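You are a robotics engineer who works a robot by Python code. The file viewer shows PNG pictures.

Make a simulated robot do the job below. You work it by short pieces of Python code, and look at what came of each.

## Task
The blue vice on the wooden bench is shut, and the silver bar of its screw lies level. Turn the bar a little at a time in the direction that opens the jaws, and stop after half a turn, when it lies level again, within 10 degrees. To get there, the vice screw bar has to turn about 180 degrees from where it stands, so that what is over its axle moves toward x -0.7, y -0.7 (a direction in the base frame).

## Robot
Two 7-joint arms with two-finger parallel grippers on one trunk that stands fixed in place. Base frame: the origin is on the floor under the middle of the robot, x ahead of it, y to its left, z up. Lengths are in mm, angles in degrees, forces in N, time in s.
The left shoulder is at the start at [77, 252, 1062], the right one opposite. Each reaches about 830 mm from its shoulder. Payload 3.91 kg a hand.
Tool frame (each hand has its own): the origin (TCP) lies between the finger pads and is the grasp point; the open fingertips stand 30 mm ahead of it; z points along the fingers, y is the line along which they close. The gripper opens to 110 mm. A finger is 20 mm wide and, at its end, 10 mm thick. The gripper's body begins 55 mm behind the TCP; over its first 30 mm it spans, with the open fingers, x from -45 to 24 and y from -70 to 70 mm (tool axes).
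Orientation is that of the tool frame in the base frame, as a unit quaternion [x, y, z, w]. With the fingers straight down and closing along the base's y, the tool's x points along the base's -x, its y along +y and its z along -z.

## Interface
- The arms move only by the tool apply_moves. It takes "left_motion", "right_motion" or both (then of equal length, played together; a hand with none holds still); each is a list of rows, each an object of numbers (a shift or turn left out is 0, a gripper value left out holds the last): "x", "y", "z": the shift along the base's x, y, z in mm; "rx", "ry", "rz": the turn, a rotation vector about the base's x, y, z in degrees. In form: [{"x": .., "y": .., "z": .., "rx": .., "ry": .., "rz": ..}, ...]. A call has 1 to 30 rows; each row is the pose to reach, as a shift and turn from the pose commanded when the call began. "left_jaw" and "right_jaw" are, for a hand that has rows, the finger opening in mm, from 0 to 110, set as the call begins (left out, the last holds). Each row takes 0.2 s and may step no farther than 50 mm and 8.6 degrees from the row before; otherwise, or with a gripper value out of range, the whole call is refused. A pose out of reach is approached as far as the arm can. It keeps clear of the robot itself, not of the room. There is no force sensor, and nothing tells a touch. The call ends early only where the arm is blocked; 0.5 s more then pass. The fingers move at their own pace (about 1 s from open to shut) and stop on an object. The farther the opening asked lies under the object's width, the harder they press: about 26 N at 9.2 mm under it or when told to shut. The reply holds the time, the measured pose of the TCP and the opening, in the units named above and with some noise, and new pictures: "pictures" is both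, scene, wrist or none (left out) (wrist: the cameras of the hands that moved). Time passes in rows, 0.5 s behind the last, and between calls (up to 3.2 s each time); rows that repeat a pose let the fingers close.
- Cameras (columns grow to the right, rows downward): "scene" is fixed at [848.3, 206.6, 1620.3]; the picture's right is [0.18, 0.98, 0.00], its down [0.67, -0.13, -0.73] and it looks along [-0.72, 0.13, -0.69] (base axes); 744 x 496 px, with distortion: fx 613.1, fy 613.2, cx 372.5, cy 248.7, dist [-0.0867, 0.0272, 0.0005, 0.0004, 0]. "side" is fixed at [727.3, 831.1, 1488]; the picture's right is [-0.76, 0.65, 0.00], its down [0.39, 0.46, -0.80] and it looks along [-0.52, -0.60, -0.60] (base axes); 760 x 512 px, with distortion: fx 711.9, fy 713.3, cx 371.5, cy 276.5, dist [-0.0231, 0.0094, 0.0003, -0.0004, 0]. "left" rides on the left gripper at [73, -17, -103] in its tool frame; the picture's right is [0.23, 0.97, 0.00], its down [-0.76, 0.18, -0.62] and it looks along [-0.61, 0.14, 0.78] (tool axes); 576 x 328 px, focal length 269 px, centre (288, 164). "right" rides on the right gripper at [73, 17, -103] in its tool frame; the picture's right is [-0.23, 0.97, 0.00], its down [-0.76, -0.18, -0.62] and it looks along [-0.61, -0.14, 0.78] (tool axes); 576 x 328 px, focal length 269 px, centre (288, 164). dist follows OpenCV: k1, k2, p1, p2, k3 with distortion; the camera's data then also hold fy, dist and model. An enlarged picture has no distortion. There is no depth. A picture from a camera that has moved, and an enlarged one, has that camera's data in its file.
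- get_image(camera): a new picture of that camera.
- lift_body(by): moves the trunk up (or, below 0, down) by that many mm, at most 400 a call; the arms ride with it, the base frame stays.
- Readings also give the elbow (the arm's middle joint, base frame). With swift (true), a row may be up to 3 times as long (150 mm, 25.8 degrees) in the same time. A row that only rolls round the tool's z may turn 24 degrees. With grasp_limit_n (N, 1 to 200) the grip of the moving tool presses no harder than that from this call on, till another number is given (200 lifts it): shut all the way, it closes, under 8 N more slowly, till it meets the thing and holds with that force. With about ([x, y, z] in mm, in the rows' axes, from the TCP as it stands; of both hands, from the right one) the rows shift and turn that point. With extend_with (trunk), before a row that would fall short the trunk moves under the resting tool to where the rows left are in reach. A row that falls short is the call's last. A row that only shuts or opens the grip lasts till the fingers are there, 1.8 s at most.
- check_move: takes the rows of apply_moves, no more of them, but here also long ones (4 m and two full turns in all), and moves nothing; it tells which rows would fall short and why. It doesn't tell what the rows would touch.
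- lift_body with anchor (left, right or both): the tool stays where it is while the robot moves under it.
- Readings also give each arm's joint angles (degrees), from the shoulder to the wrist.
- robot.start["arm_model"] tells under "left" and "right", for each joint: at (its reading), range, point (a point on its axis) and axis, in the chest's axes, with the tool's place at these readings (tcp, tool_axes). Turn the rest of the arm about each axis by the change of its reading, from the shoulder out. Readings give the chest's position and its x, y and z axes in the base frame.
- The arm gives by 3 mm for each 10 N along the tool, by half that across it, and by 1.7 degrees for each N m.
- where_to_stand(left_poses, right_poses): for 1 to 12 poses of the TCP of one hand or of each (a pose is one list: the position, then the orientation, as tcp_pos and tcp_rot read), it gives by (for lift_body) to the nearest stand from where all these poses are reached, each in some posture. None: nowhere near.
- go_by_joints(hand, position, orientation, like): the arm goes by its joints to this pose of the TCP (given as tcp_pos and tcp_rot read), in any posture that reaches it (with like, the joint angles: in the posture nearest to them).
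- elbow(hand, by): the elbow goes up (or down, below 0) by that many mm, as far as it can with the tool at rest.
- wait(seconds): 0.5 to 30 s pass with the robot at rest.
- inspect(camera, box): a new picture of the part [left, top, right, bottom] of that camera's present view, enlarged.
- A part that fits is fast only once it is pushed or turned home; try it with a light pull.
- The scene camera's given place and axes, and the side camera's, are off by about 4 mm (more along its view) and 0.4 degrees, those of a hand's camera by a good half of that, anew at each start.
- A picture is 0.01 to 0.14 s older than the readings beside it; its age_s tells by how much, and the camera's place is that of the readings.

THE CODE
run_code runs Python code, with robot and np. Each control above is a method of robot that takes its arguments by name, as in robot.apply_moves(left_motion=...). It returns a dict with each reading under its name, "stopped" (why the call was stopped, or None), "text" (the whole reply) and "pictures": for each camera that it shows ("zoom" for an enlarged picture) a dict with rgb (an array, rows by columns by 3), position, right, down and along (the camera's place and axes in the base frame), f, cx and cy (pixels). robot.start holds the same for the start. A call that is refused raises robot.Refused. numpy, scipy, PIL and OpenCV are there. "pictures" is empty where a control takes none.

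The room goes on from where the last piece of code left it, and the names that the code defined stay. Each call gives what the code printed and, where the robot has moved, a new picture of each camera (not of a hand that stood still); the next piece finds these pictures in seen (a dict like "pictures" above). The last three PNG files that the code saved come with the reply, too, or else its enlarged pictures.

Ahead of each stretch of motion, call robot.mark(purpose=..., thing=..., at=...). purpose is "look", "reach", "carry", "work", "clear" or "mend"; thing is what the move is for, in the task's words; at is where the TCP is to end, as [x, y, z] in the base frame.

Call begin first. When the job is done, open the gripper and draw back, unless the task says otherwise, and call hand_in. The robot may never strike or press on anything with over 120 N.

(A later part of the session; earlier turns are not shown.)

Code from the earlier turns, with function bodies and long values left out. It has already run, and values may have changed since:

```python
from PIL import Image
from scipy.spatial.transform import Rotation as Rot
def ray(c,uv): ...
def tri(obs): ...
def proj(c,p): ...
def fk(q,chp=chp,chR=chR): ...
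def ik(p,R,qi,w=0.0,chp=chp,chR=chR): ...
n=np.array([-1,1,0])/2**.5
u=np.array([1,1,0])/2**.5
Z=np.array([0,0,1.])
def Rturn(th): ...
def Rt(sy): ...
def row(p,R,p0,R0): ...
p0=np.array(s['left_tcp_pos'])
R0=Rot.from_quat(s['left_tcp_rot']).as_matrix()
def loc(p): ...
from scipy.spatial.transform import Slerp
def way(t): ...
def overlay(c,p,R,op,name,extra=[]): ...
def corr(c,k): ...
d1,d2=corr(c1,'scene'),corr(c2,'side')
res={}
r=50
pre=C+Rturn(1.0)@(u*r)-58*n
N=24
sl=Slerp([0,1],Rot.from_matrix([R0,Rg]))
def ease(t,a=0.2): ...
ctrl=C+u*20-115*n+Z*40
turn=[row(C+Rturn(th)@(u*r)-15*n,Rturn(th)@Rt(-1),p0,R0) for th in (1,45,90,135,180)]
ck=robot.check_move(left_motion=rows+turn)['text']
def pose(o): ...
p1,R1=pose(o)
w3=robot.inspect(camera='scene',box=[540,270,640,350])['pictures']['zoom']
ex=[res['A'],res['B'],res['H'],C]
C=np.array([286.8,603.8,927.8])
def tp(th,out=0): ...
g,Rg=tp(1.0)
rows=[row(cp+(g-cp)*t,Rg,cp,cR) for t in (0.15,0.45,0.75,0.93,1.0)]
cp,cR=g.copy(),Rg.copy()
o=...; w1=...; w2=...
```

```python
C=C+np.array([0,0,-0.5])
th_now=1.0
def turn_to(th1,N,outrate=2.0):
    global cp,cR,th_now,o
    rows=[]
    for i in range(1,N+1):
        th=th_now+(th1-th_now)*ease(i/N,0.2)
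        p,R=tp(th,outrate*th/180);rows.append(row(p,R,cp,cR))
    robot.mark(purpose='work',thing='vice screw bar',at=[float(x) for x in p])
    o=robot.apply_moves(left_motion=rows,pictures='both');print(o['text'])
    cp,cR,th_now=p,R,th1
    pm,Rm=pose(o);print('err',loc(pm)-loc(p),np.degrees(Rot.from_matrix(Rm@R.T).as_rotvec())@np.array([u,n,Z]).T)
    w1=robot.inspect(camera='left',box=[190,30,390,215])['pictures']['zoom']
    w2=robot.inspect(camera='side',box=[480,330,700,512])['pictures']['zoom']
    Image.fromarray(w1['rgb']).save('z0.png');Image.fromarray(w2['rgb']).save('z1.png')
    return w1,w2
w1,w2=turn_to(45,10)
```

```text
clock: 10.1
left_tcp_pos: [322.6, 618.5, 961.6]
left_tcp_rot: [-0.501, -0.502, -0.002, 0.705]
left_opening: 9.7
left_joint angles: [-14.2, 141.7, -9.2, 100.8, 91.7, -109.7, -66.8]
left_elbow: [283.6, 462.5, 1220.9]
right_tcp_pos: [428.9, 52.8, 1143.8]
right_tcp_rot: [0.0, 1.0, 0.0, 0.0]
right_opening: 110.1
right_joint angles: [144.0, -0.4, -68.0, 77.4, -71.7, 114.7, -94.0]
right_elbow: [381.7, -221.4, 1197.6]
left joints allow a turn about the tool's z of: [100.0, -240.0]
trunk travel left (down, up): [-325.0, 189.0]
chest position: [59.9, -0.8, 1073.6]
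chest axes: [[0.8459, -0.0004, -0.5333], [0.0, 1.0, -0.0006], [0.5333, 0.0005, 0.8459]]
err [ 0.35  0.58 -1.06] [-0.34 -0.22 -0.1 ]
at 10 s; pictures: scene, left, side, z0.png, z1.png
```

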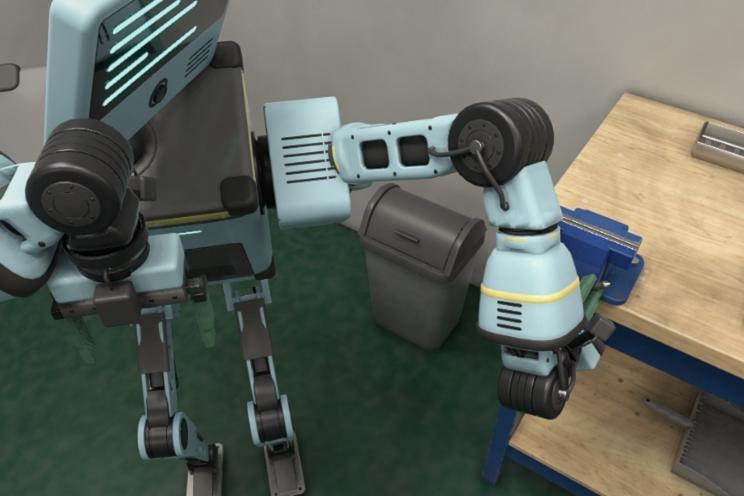

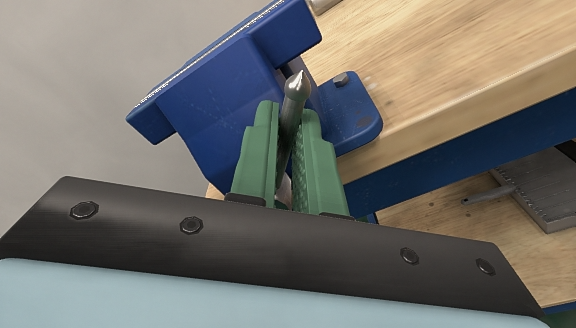

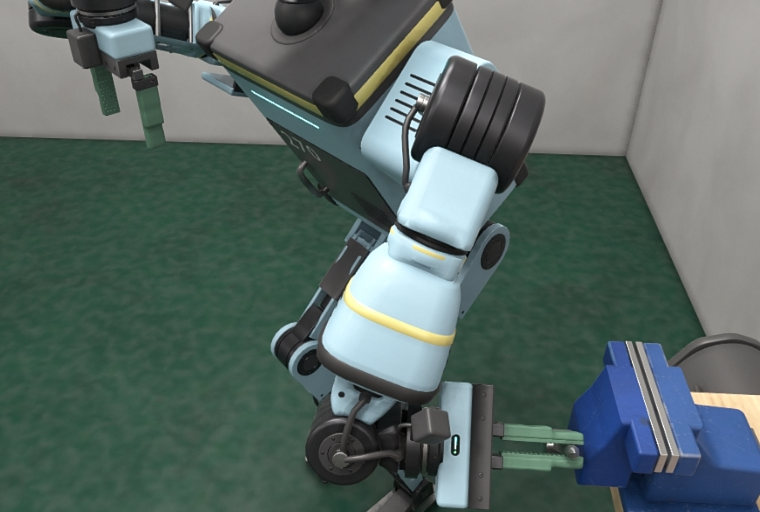

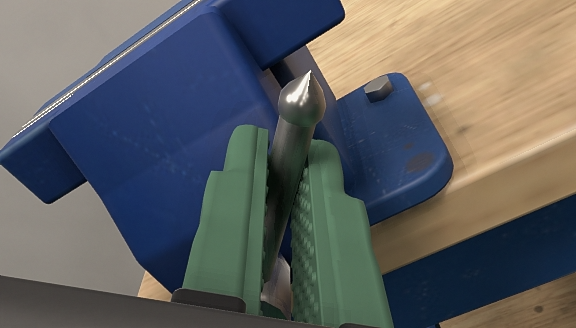

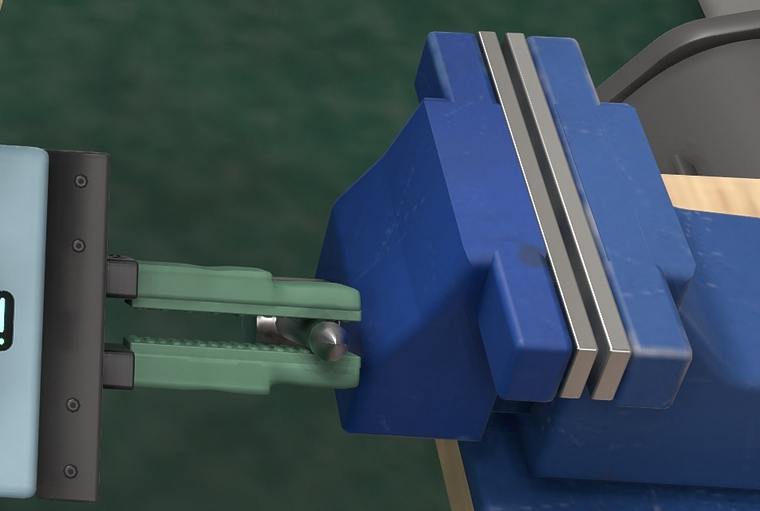

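```python
w1,w2=turn_to(90,10,2.6)
```

```text
clock: 12.4
left_tcp_pos: [298.7, 593.5, 976.8]
left_tcp_rot: [0.273, 0.657, 0.266, -0.651]
left_opening: 9.7
left_joint angles: [-8.3, 143.8, -11.7, 109.6, 94.9, -110.0, -18.1]
left_elbow: [271.1, 454.5, 1242.1]
right_tcp_pos: [429.2, 53.3, 1143.7]
right_tcp_rot: [0.0, 1.0, -0.001, 0.0]
right_opening: 110.1
right_joint angles: [144.2, -0.5, -67.9, 77.2, -71.6, 114.8, -94.0]
right_elbow: [381.7, -221.2, 1194.1]
left joints allow a turn about the tool's z of: [150.0, -190.0]
trunk travel left (down, up): [-325.0, 189.0]
chest position: [60.5, 0.8, 1071.2]
chest axes: [[0.8448, -0.0006, -0.5351], [0.0, 1.0, -0.0011], [0.5351, 0.001, 0.8448]]
err [ 1.13  0.6  -0.5 ] [-0.67  0.34  0.21]
at 12 s; pictures: scene, left, side, z0.png, z1.png
```

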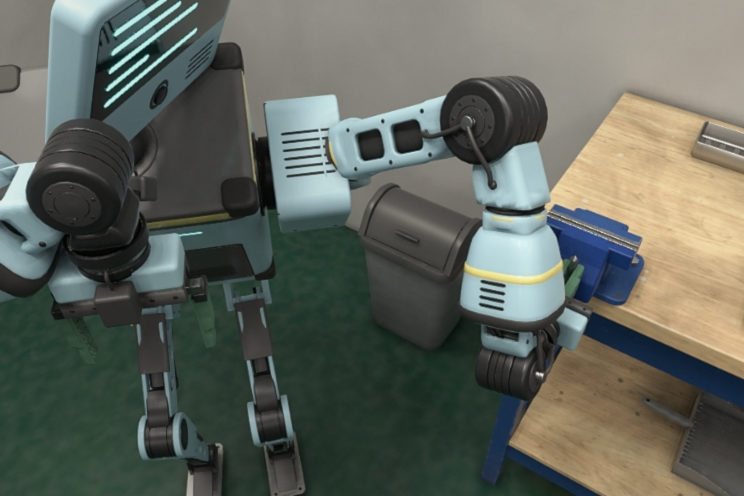

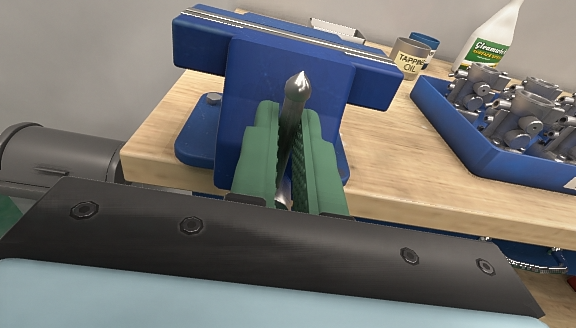

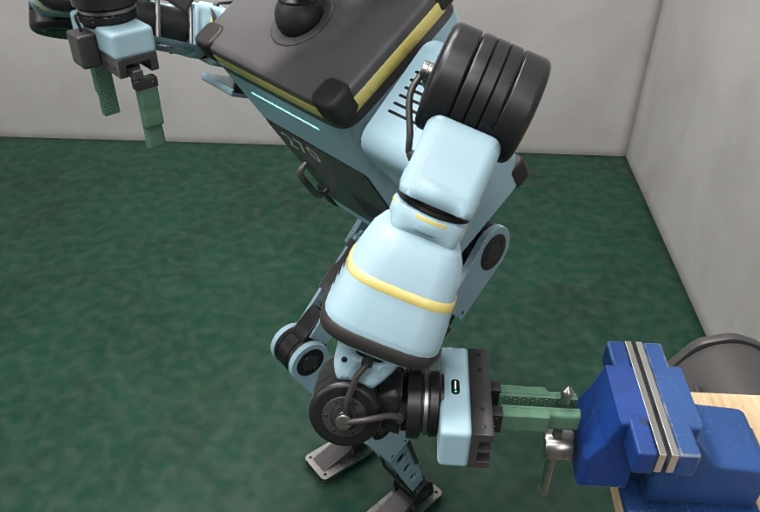

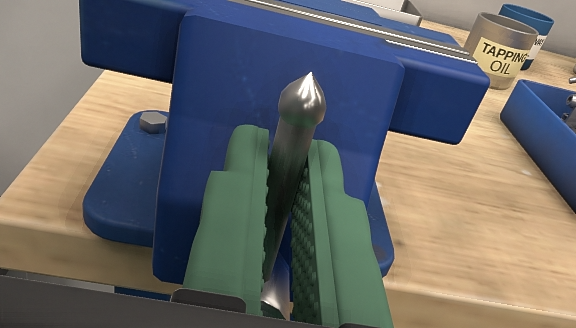

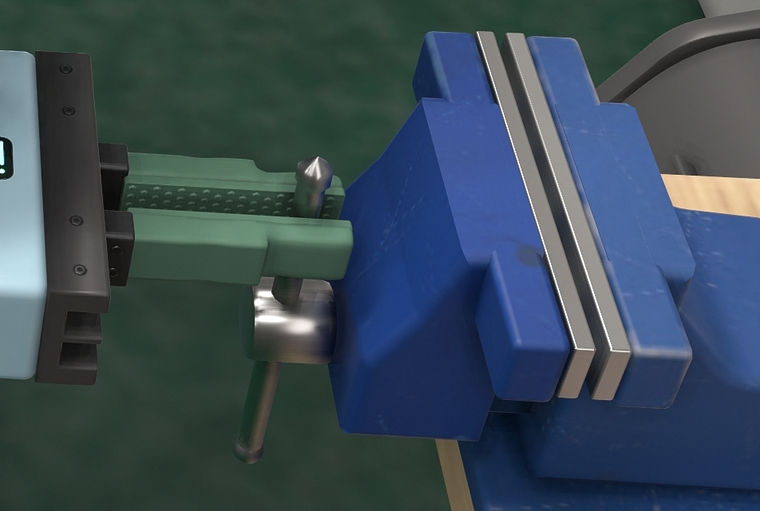

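```python
w1,w2=turn_to(135,10,3.0)
```

```text
clock: 15.0
left_tcp_pos: [273.2, 567.8, 963.4]
left_tcp_rot: [0.005, 0.708, 0.497, -0.501]
left_opening: 10.1
left_joint angles: [-8.7, 142.5, -10.1, 116.3, 96.7, -111.2, 34.4]
left_elbow: [269.1, 460.7, 1238.6]
right_tcp_pos: [429.0, 53.1, 1143.7]
right_tcp_rot: [0.0, 1.0, 0.0, 0.0]
right_opening: 110.1
right_joint angles: [144.0, -0.4, -68.0, 77.3, -71.7, 114.7, -94.0]
right_elbow: [381.4, -222.0, 1195.5]
left joints allow a turn about the tool's z of: [200.0, -130.0]
trunk travel left (down, up): [-325.0, 189.0]
chest position: [60.8, 1.5, 1073.2]
chest axes: [[0.8456, -0.0005, -0.5338], [0.0, 1.0, -0.0009], [0.5338, 0.0008, 0.8456]]
err [0.28 1.41 0.74] [-0.19  0.63 -0.18]
at 15 s; pictures: scene, left, side, z0.png, z1.png
```

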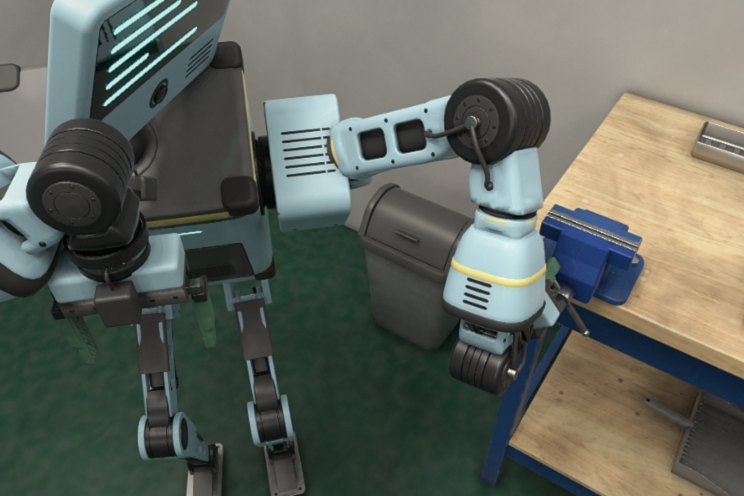

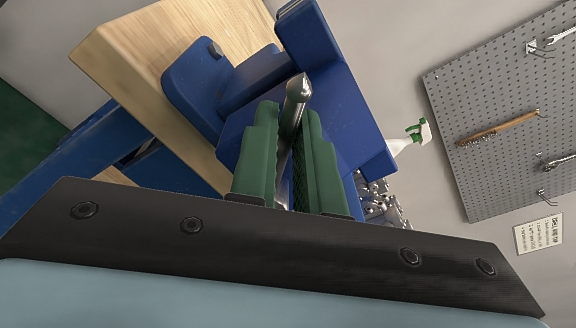

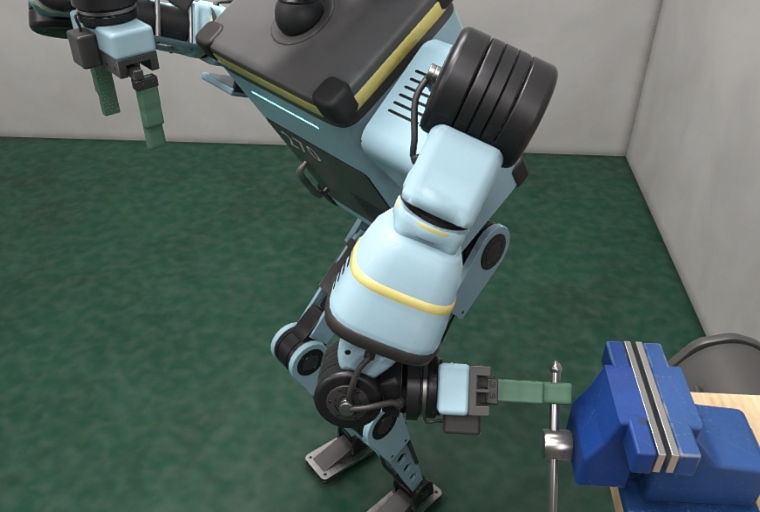

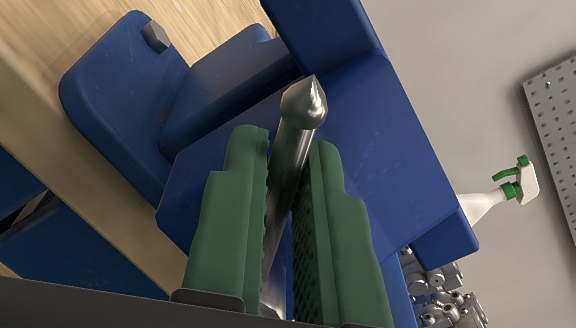

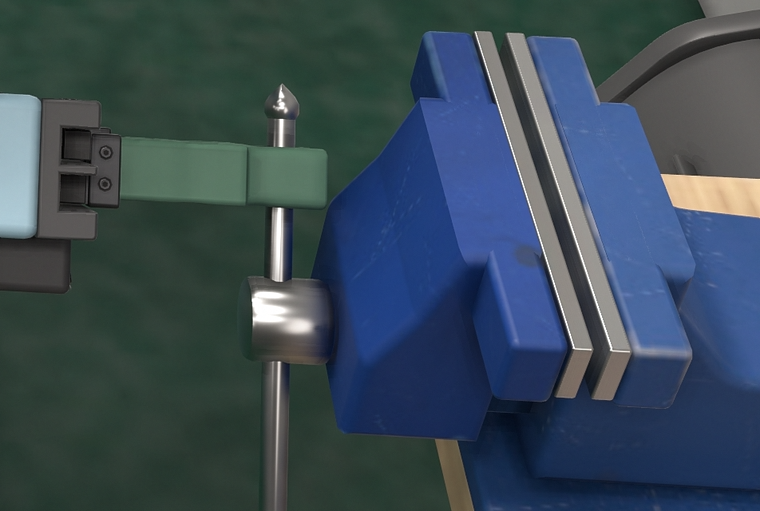

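```python
w1,w2=turn_to(181,10,3.0)
w3=robot.inspect(camera='scene',box=[500,200,660,340])['pictures']['zoom'];Image.fromarray(w3['rgb']).save('z2.png')
```

```text
clock: 17.4
left_tcp_pos: [263.5, 555.1, 929.4]
left_tcp_rot: [-0.274, 0.653, 0.654, -0.268]
left_opening: 11.0
left_joint angles: [-15.5, 140.3, -6.7, 116.8, 97.7, -110.6, 86.9]
left_elbow: [282.5, 468.3, 1215.3]
right_tcp_pos: [428.5, 52.6, 1143.8]
right_tcp_rot: [0.0, 1.0, 0.0, 0.001]
right_opening: 110.1
right_joint angles: [143.8, -0.4, -68.1, 77.5, -71.7, 114.6, -93.9]
right_elbow: [382.3, -222.6, 1195.6]
left joints allow a turn about the tool's z of: [260.0, -80.0]
trunk travel left (down, up): [-325.0, 189.0]
chest position: [60.9, 0.3, 1074.0]
chest axes: [[0.8466, -0.0002, -0.5322], [0.0, 1.0, -0.0004], [0.5322, 0.0003, 0.8466]]
err [-0.92  0.06  2.97] [-0.11  0.52  0.05]
at 17 s; pictures: scene, left, side, z0.png, z1.png, z2.png
```

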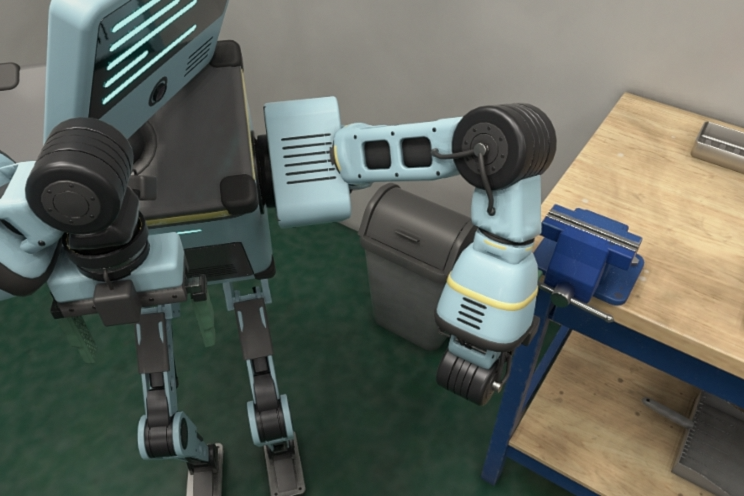

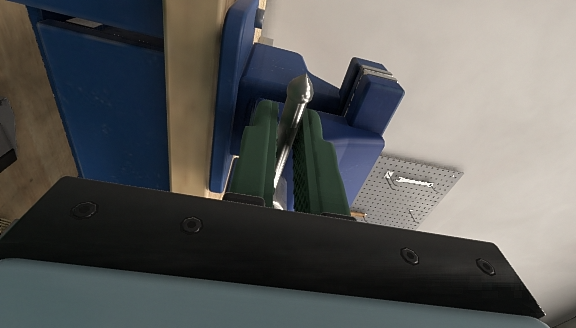

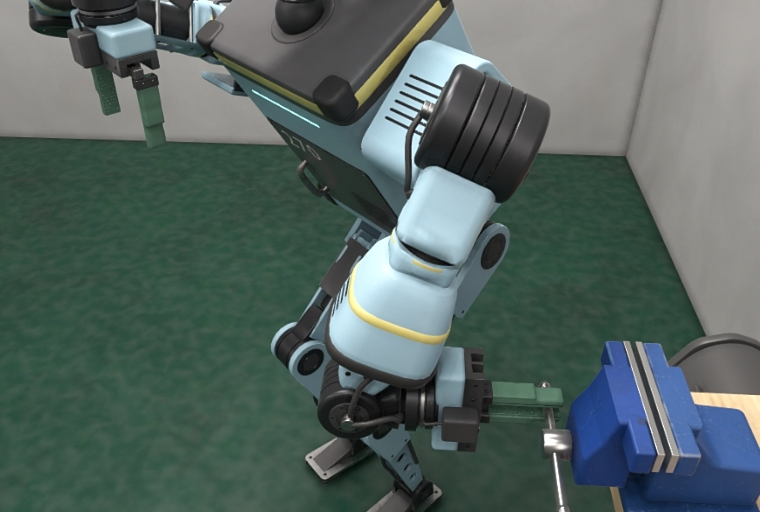

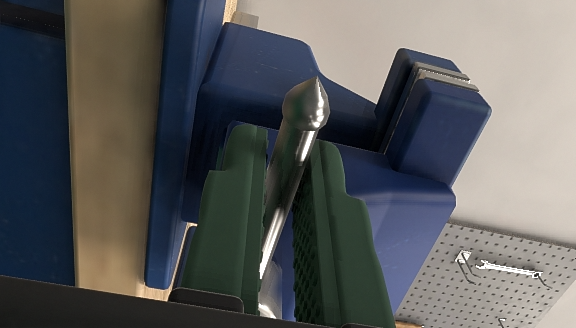

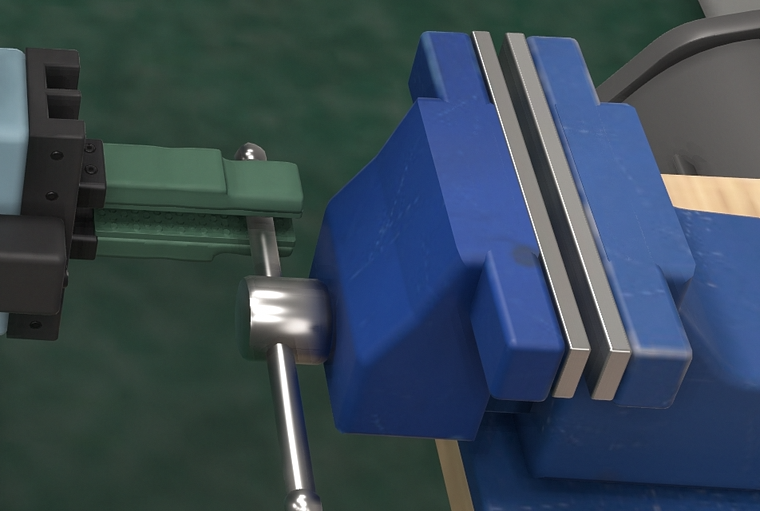

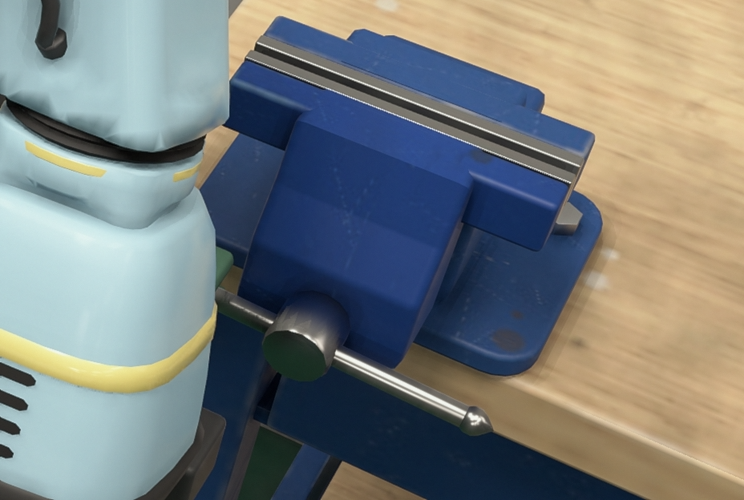

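```python
def onplane(c,uv,nn):
    o_,d=ray(c,uv);t=((C+n*nn-o_)@n)/(d@n);return loc(o_+t*d)
e1,e2=corr(w3,'scene'),corr(w2,'side')
pB,e=tri([(e1,(474,421)),(e2,(302,505))]);print(loc(pB),e)
print('start B',loc(res['B']),'start A',loc(res['A']))
a0=onplane(d2,(201,164),0);b0=onplane(d2,(258,499),0)
a1=onplane(e2,(250,155),-3);b1=onplane(e2,(302,505),-3)
ang=lambda a,b:np.degrees(np.arctan2((b-a)[2],(b-a)[0]))
print(a0,b0,ang(a0,b0));print(a1,b1,ang(a1,b1))
a0=onplane(d1,(143,266),0);b0=onplane(d1,(481,410),0);print(ang(a0,b0))
a1=onplane(e1,(225,300),-3);b1=onplane(e1,(474,421),-3);print(ang(a1,b1))
print('jaw edge',ang(onplane(d1,(249,55),68.6),onplane(d1,(575,179),68.6)))
```

```text
[75.37 -4.06 -2.02] [0.8, 0.8]
start B [76.1  -1.02  2.51] start A [-76.71   0.13  -1.77]
[-75.1    0.     0.87] [74.1  -0.    0.83] -0.01429521329681215
[-76.51  -3.     4.19] [73.25 -3.   -3.82] -3.064743865687327
1.1987949461811926
-2.9879414299922904
jaw edge 0.6759074997692395
at 17 s; pictures: none, as the robot has not moved
```

```python
back=cp-90*n
rows=[row(cp-n*d,cR,cp,cR) for d in (4,16,36,58,77,87,90)]
ck=robot.check_move(left_motion=rows)['text'];print(ck)
if ck.startswith('every row'):
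    robot.mark(purpose='clear',thing='vice screw bar',at=[float(x) for x in back])
    o=robot.apply_moves(left_motion=[dict(x=0)],left_jaw=45);print(o['left_opening'],o['left_tcp_pos'])
    o=robot.apply_moves(left_motion=rows,pictures='both');print(o['text'])
    cp=back
    w1=robot.inspect(camera='left',box=[150,20,450,230])['pictures']['zoom']
    w2=robot.inspect(camera='side',box=[480,330,700,512])['pictures']['zoom']
    w3=robot.inspect(camera='scene',box=[500,200,660,340])['pictures']['zoom']
    for i,w in enumerate((w1,w2,w3)): Image.fromarray(w['rgb']).save(f'z{i}.png')
```

```text
left hand would fall short: row 6, 7 (row 6: joint 2, 6 at its end (1 is at the shoulder); short by 8.0 mm and 0.0 degrees; another posture of the arm reaches the last pose; with extend_with the robot looks for a place from which the rows are in reach)
at 17 s; pictures: scene, side
```

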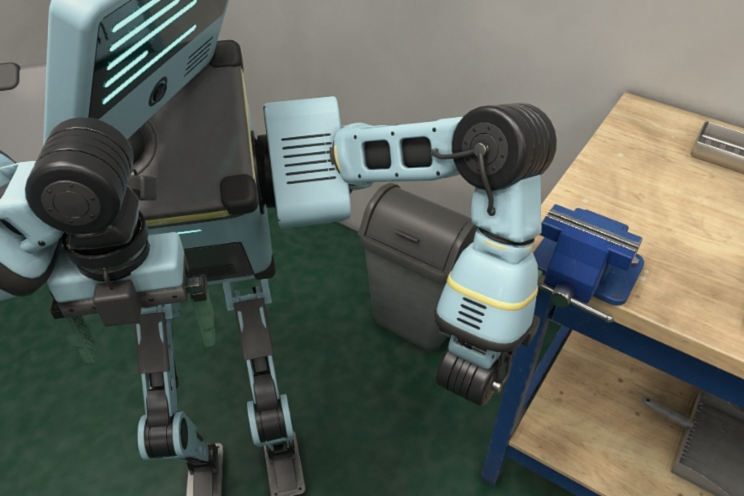

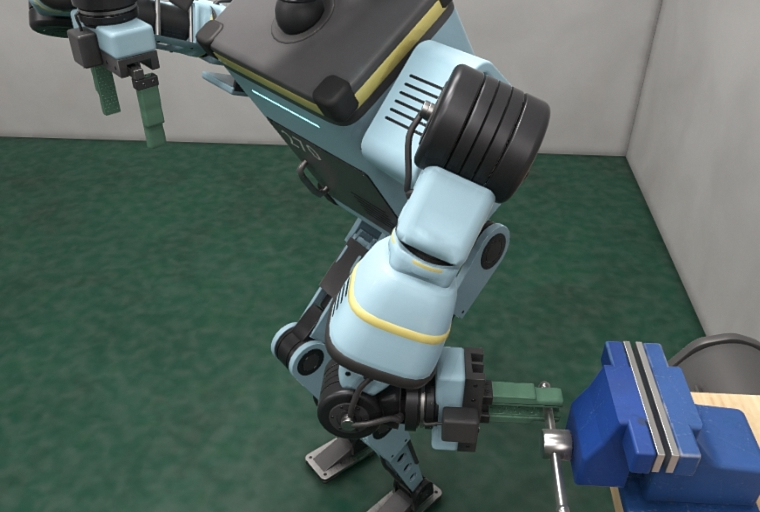

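```python
pl=[(4,0,0),(16,0,0),(36,0,0),(58,3,2),(80,8,6),(98,13,11),(108,16,14),(110,17,15)]
ps=[(cp-n*d+Z*h,Rot.from_rotvec(-u*np.radians(a)).as_matrix()@cR) for d,a,h in pl]
rows=[row(p,R,cp,cR) for p,R in ps]
ck=robot.check_move(left_motion=rows)['text'];print(ck)
if ck.startswith('every row'):
    robot.mark(purpose='clear',thing='vice screw bar',at=[float(x) for x in ps[-1][0]])
    o=robot.apply_moves(left_motion=[dict(x=0)],left_jaw=45);print(o['left_opening'],o['left_tcp_pos'])
    o=robot.apply_moves(left_motion=rows,pictures='both');print(o['text'])
    cp,cR=ps[-1]
    w1=robot.inspect(camera='left',box=[150,20,450,230])['pictures']['zoom']
    w2=robot.inspect(camera='side',box=[480,330,700,512])['pictures']['zoom']
    w3=robot.inspect(camera='scene',box=[500,200,660,340])['pictures']['zoom']
    for i,w in enumerate((w1,w2,w3)): Image.fromarray(w['rgb']).save(f'z{i}.png')
```

```text
every row is in reach
44.6 [263.0, 555.4, 925.4]
clock: 20.8
left_tcp_pos: [340.6, 478.6, 942.3]
left_tcp_rot: [-0.314, 0.741, 0.551, -0.221]
left_opening: 44.6
left_joint angles: [-13.5, 144.2, 10.2, 111.6, 109.0, -109.7, 84.7]
left_elbow: [292.7, 441.6, 1233.2]
right_tcp_pos: [429.1, 50.1, 1143.4]
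right_tcp_rot: [0.0, 1.0, 0.0, 0.0]
right_opening: 110.1
right_joint angles: [143.8, -0.4, -68.1, 77.5, -71.7, 114.6, -93.9]
right_elbow: [382.3, -222.6, 1195.6]
left joints allow a turn about the tool's z of: [250.0, -80.0]
trunk travel left (down, up): [-325.0, 189.0]
chest position: [60.9, -0.1, 1074.0]
chest axes: [[0.8466, 0.0, -0.5323], [0.0, 1.0, 0.0], [0.5323, 0.0, 0.8466]]
at 21 s; pictures: scene, left, side, z0.png, z1.png, z2.png
```

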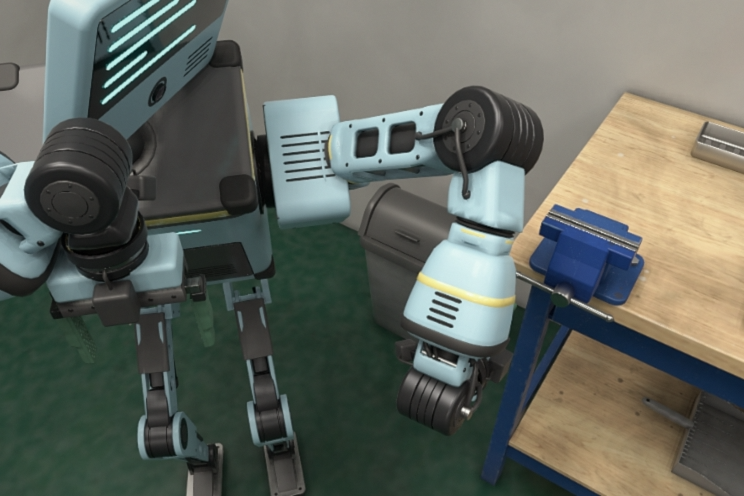

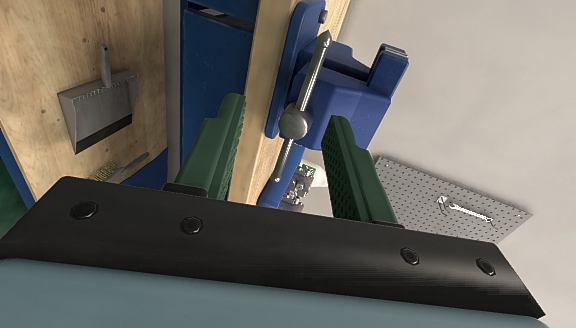

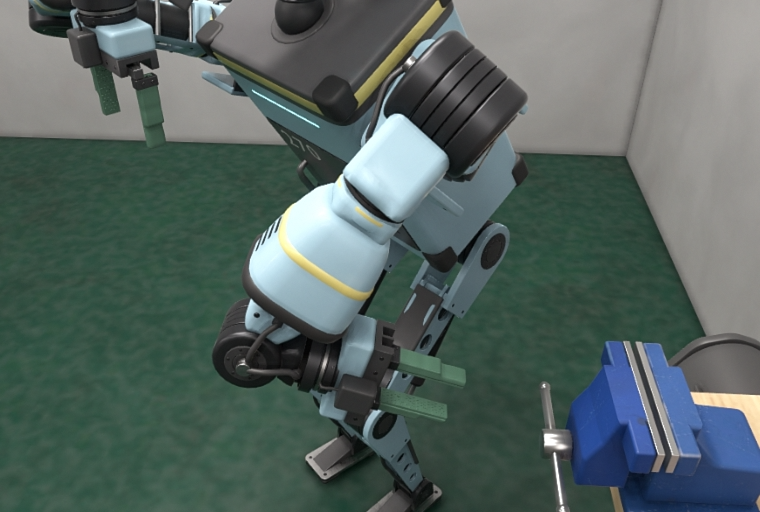

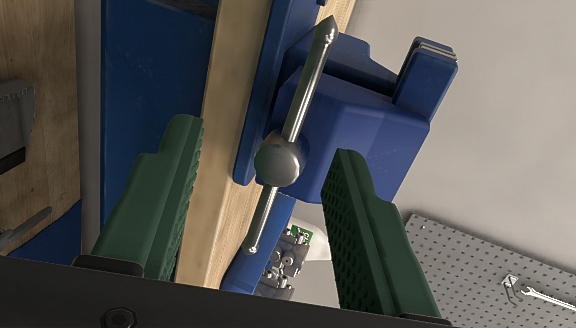

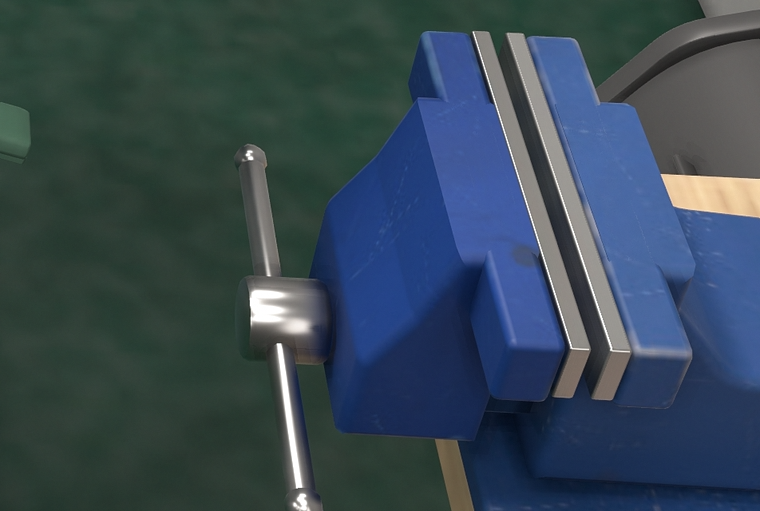

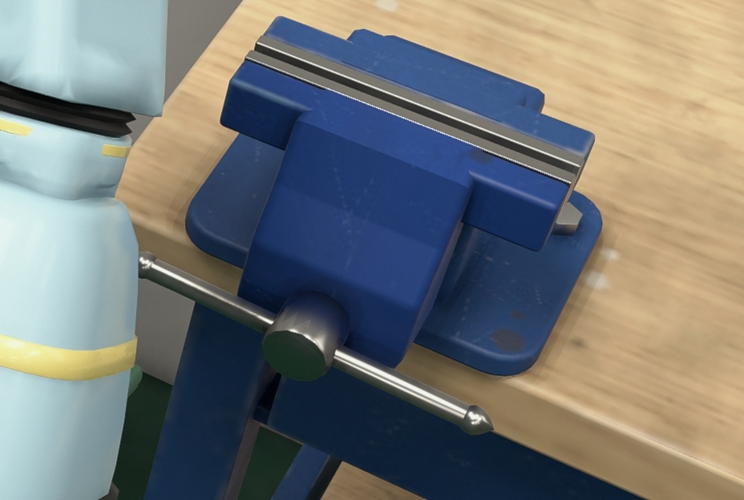

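```python
e1,e2=corr(w3,'scene'),corr(w2,'side')
a,_=tri([(e1,(144,265)),(e2,(251,158))]);b,_=tri([(e1,(475,420)),(e2,(303,504))])
print(loc(a),loc(b),'tilt now',ang(loc(a),loc(b)),'tilt at start',ang(loc(res['A']),loc(res['B'])))
```

```text
[-75.52  -3.02   2.46] [75.54 -3.92 -1.31] tilt now -1.4262983361320956 tilt at start 1.6054826061266687
at 21 s; pictures: none, as the robot has not moved
```

Request:
hand_in()

```text
Handed in.
```

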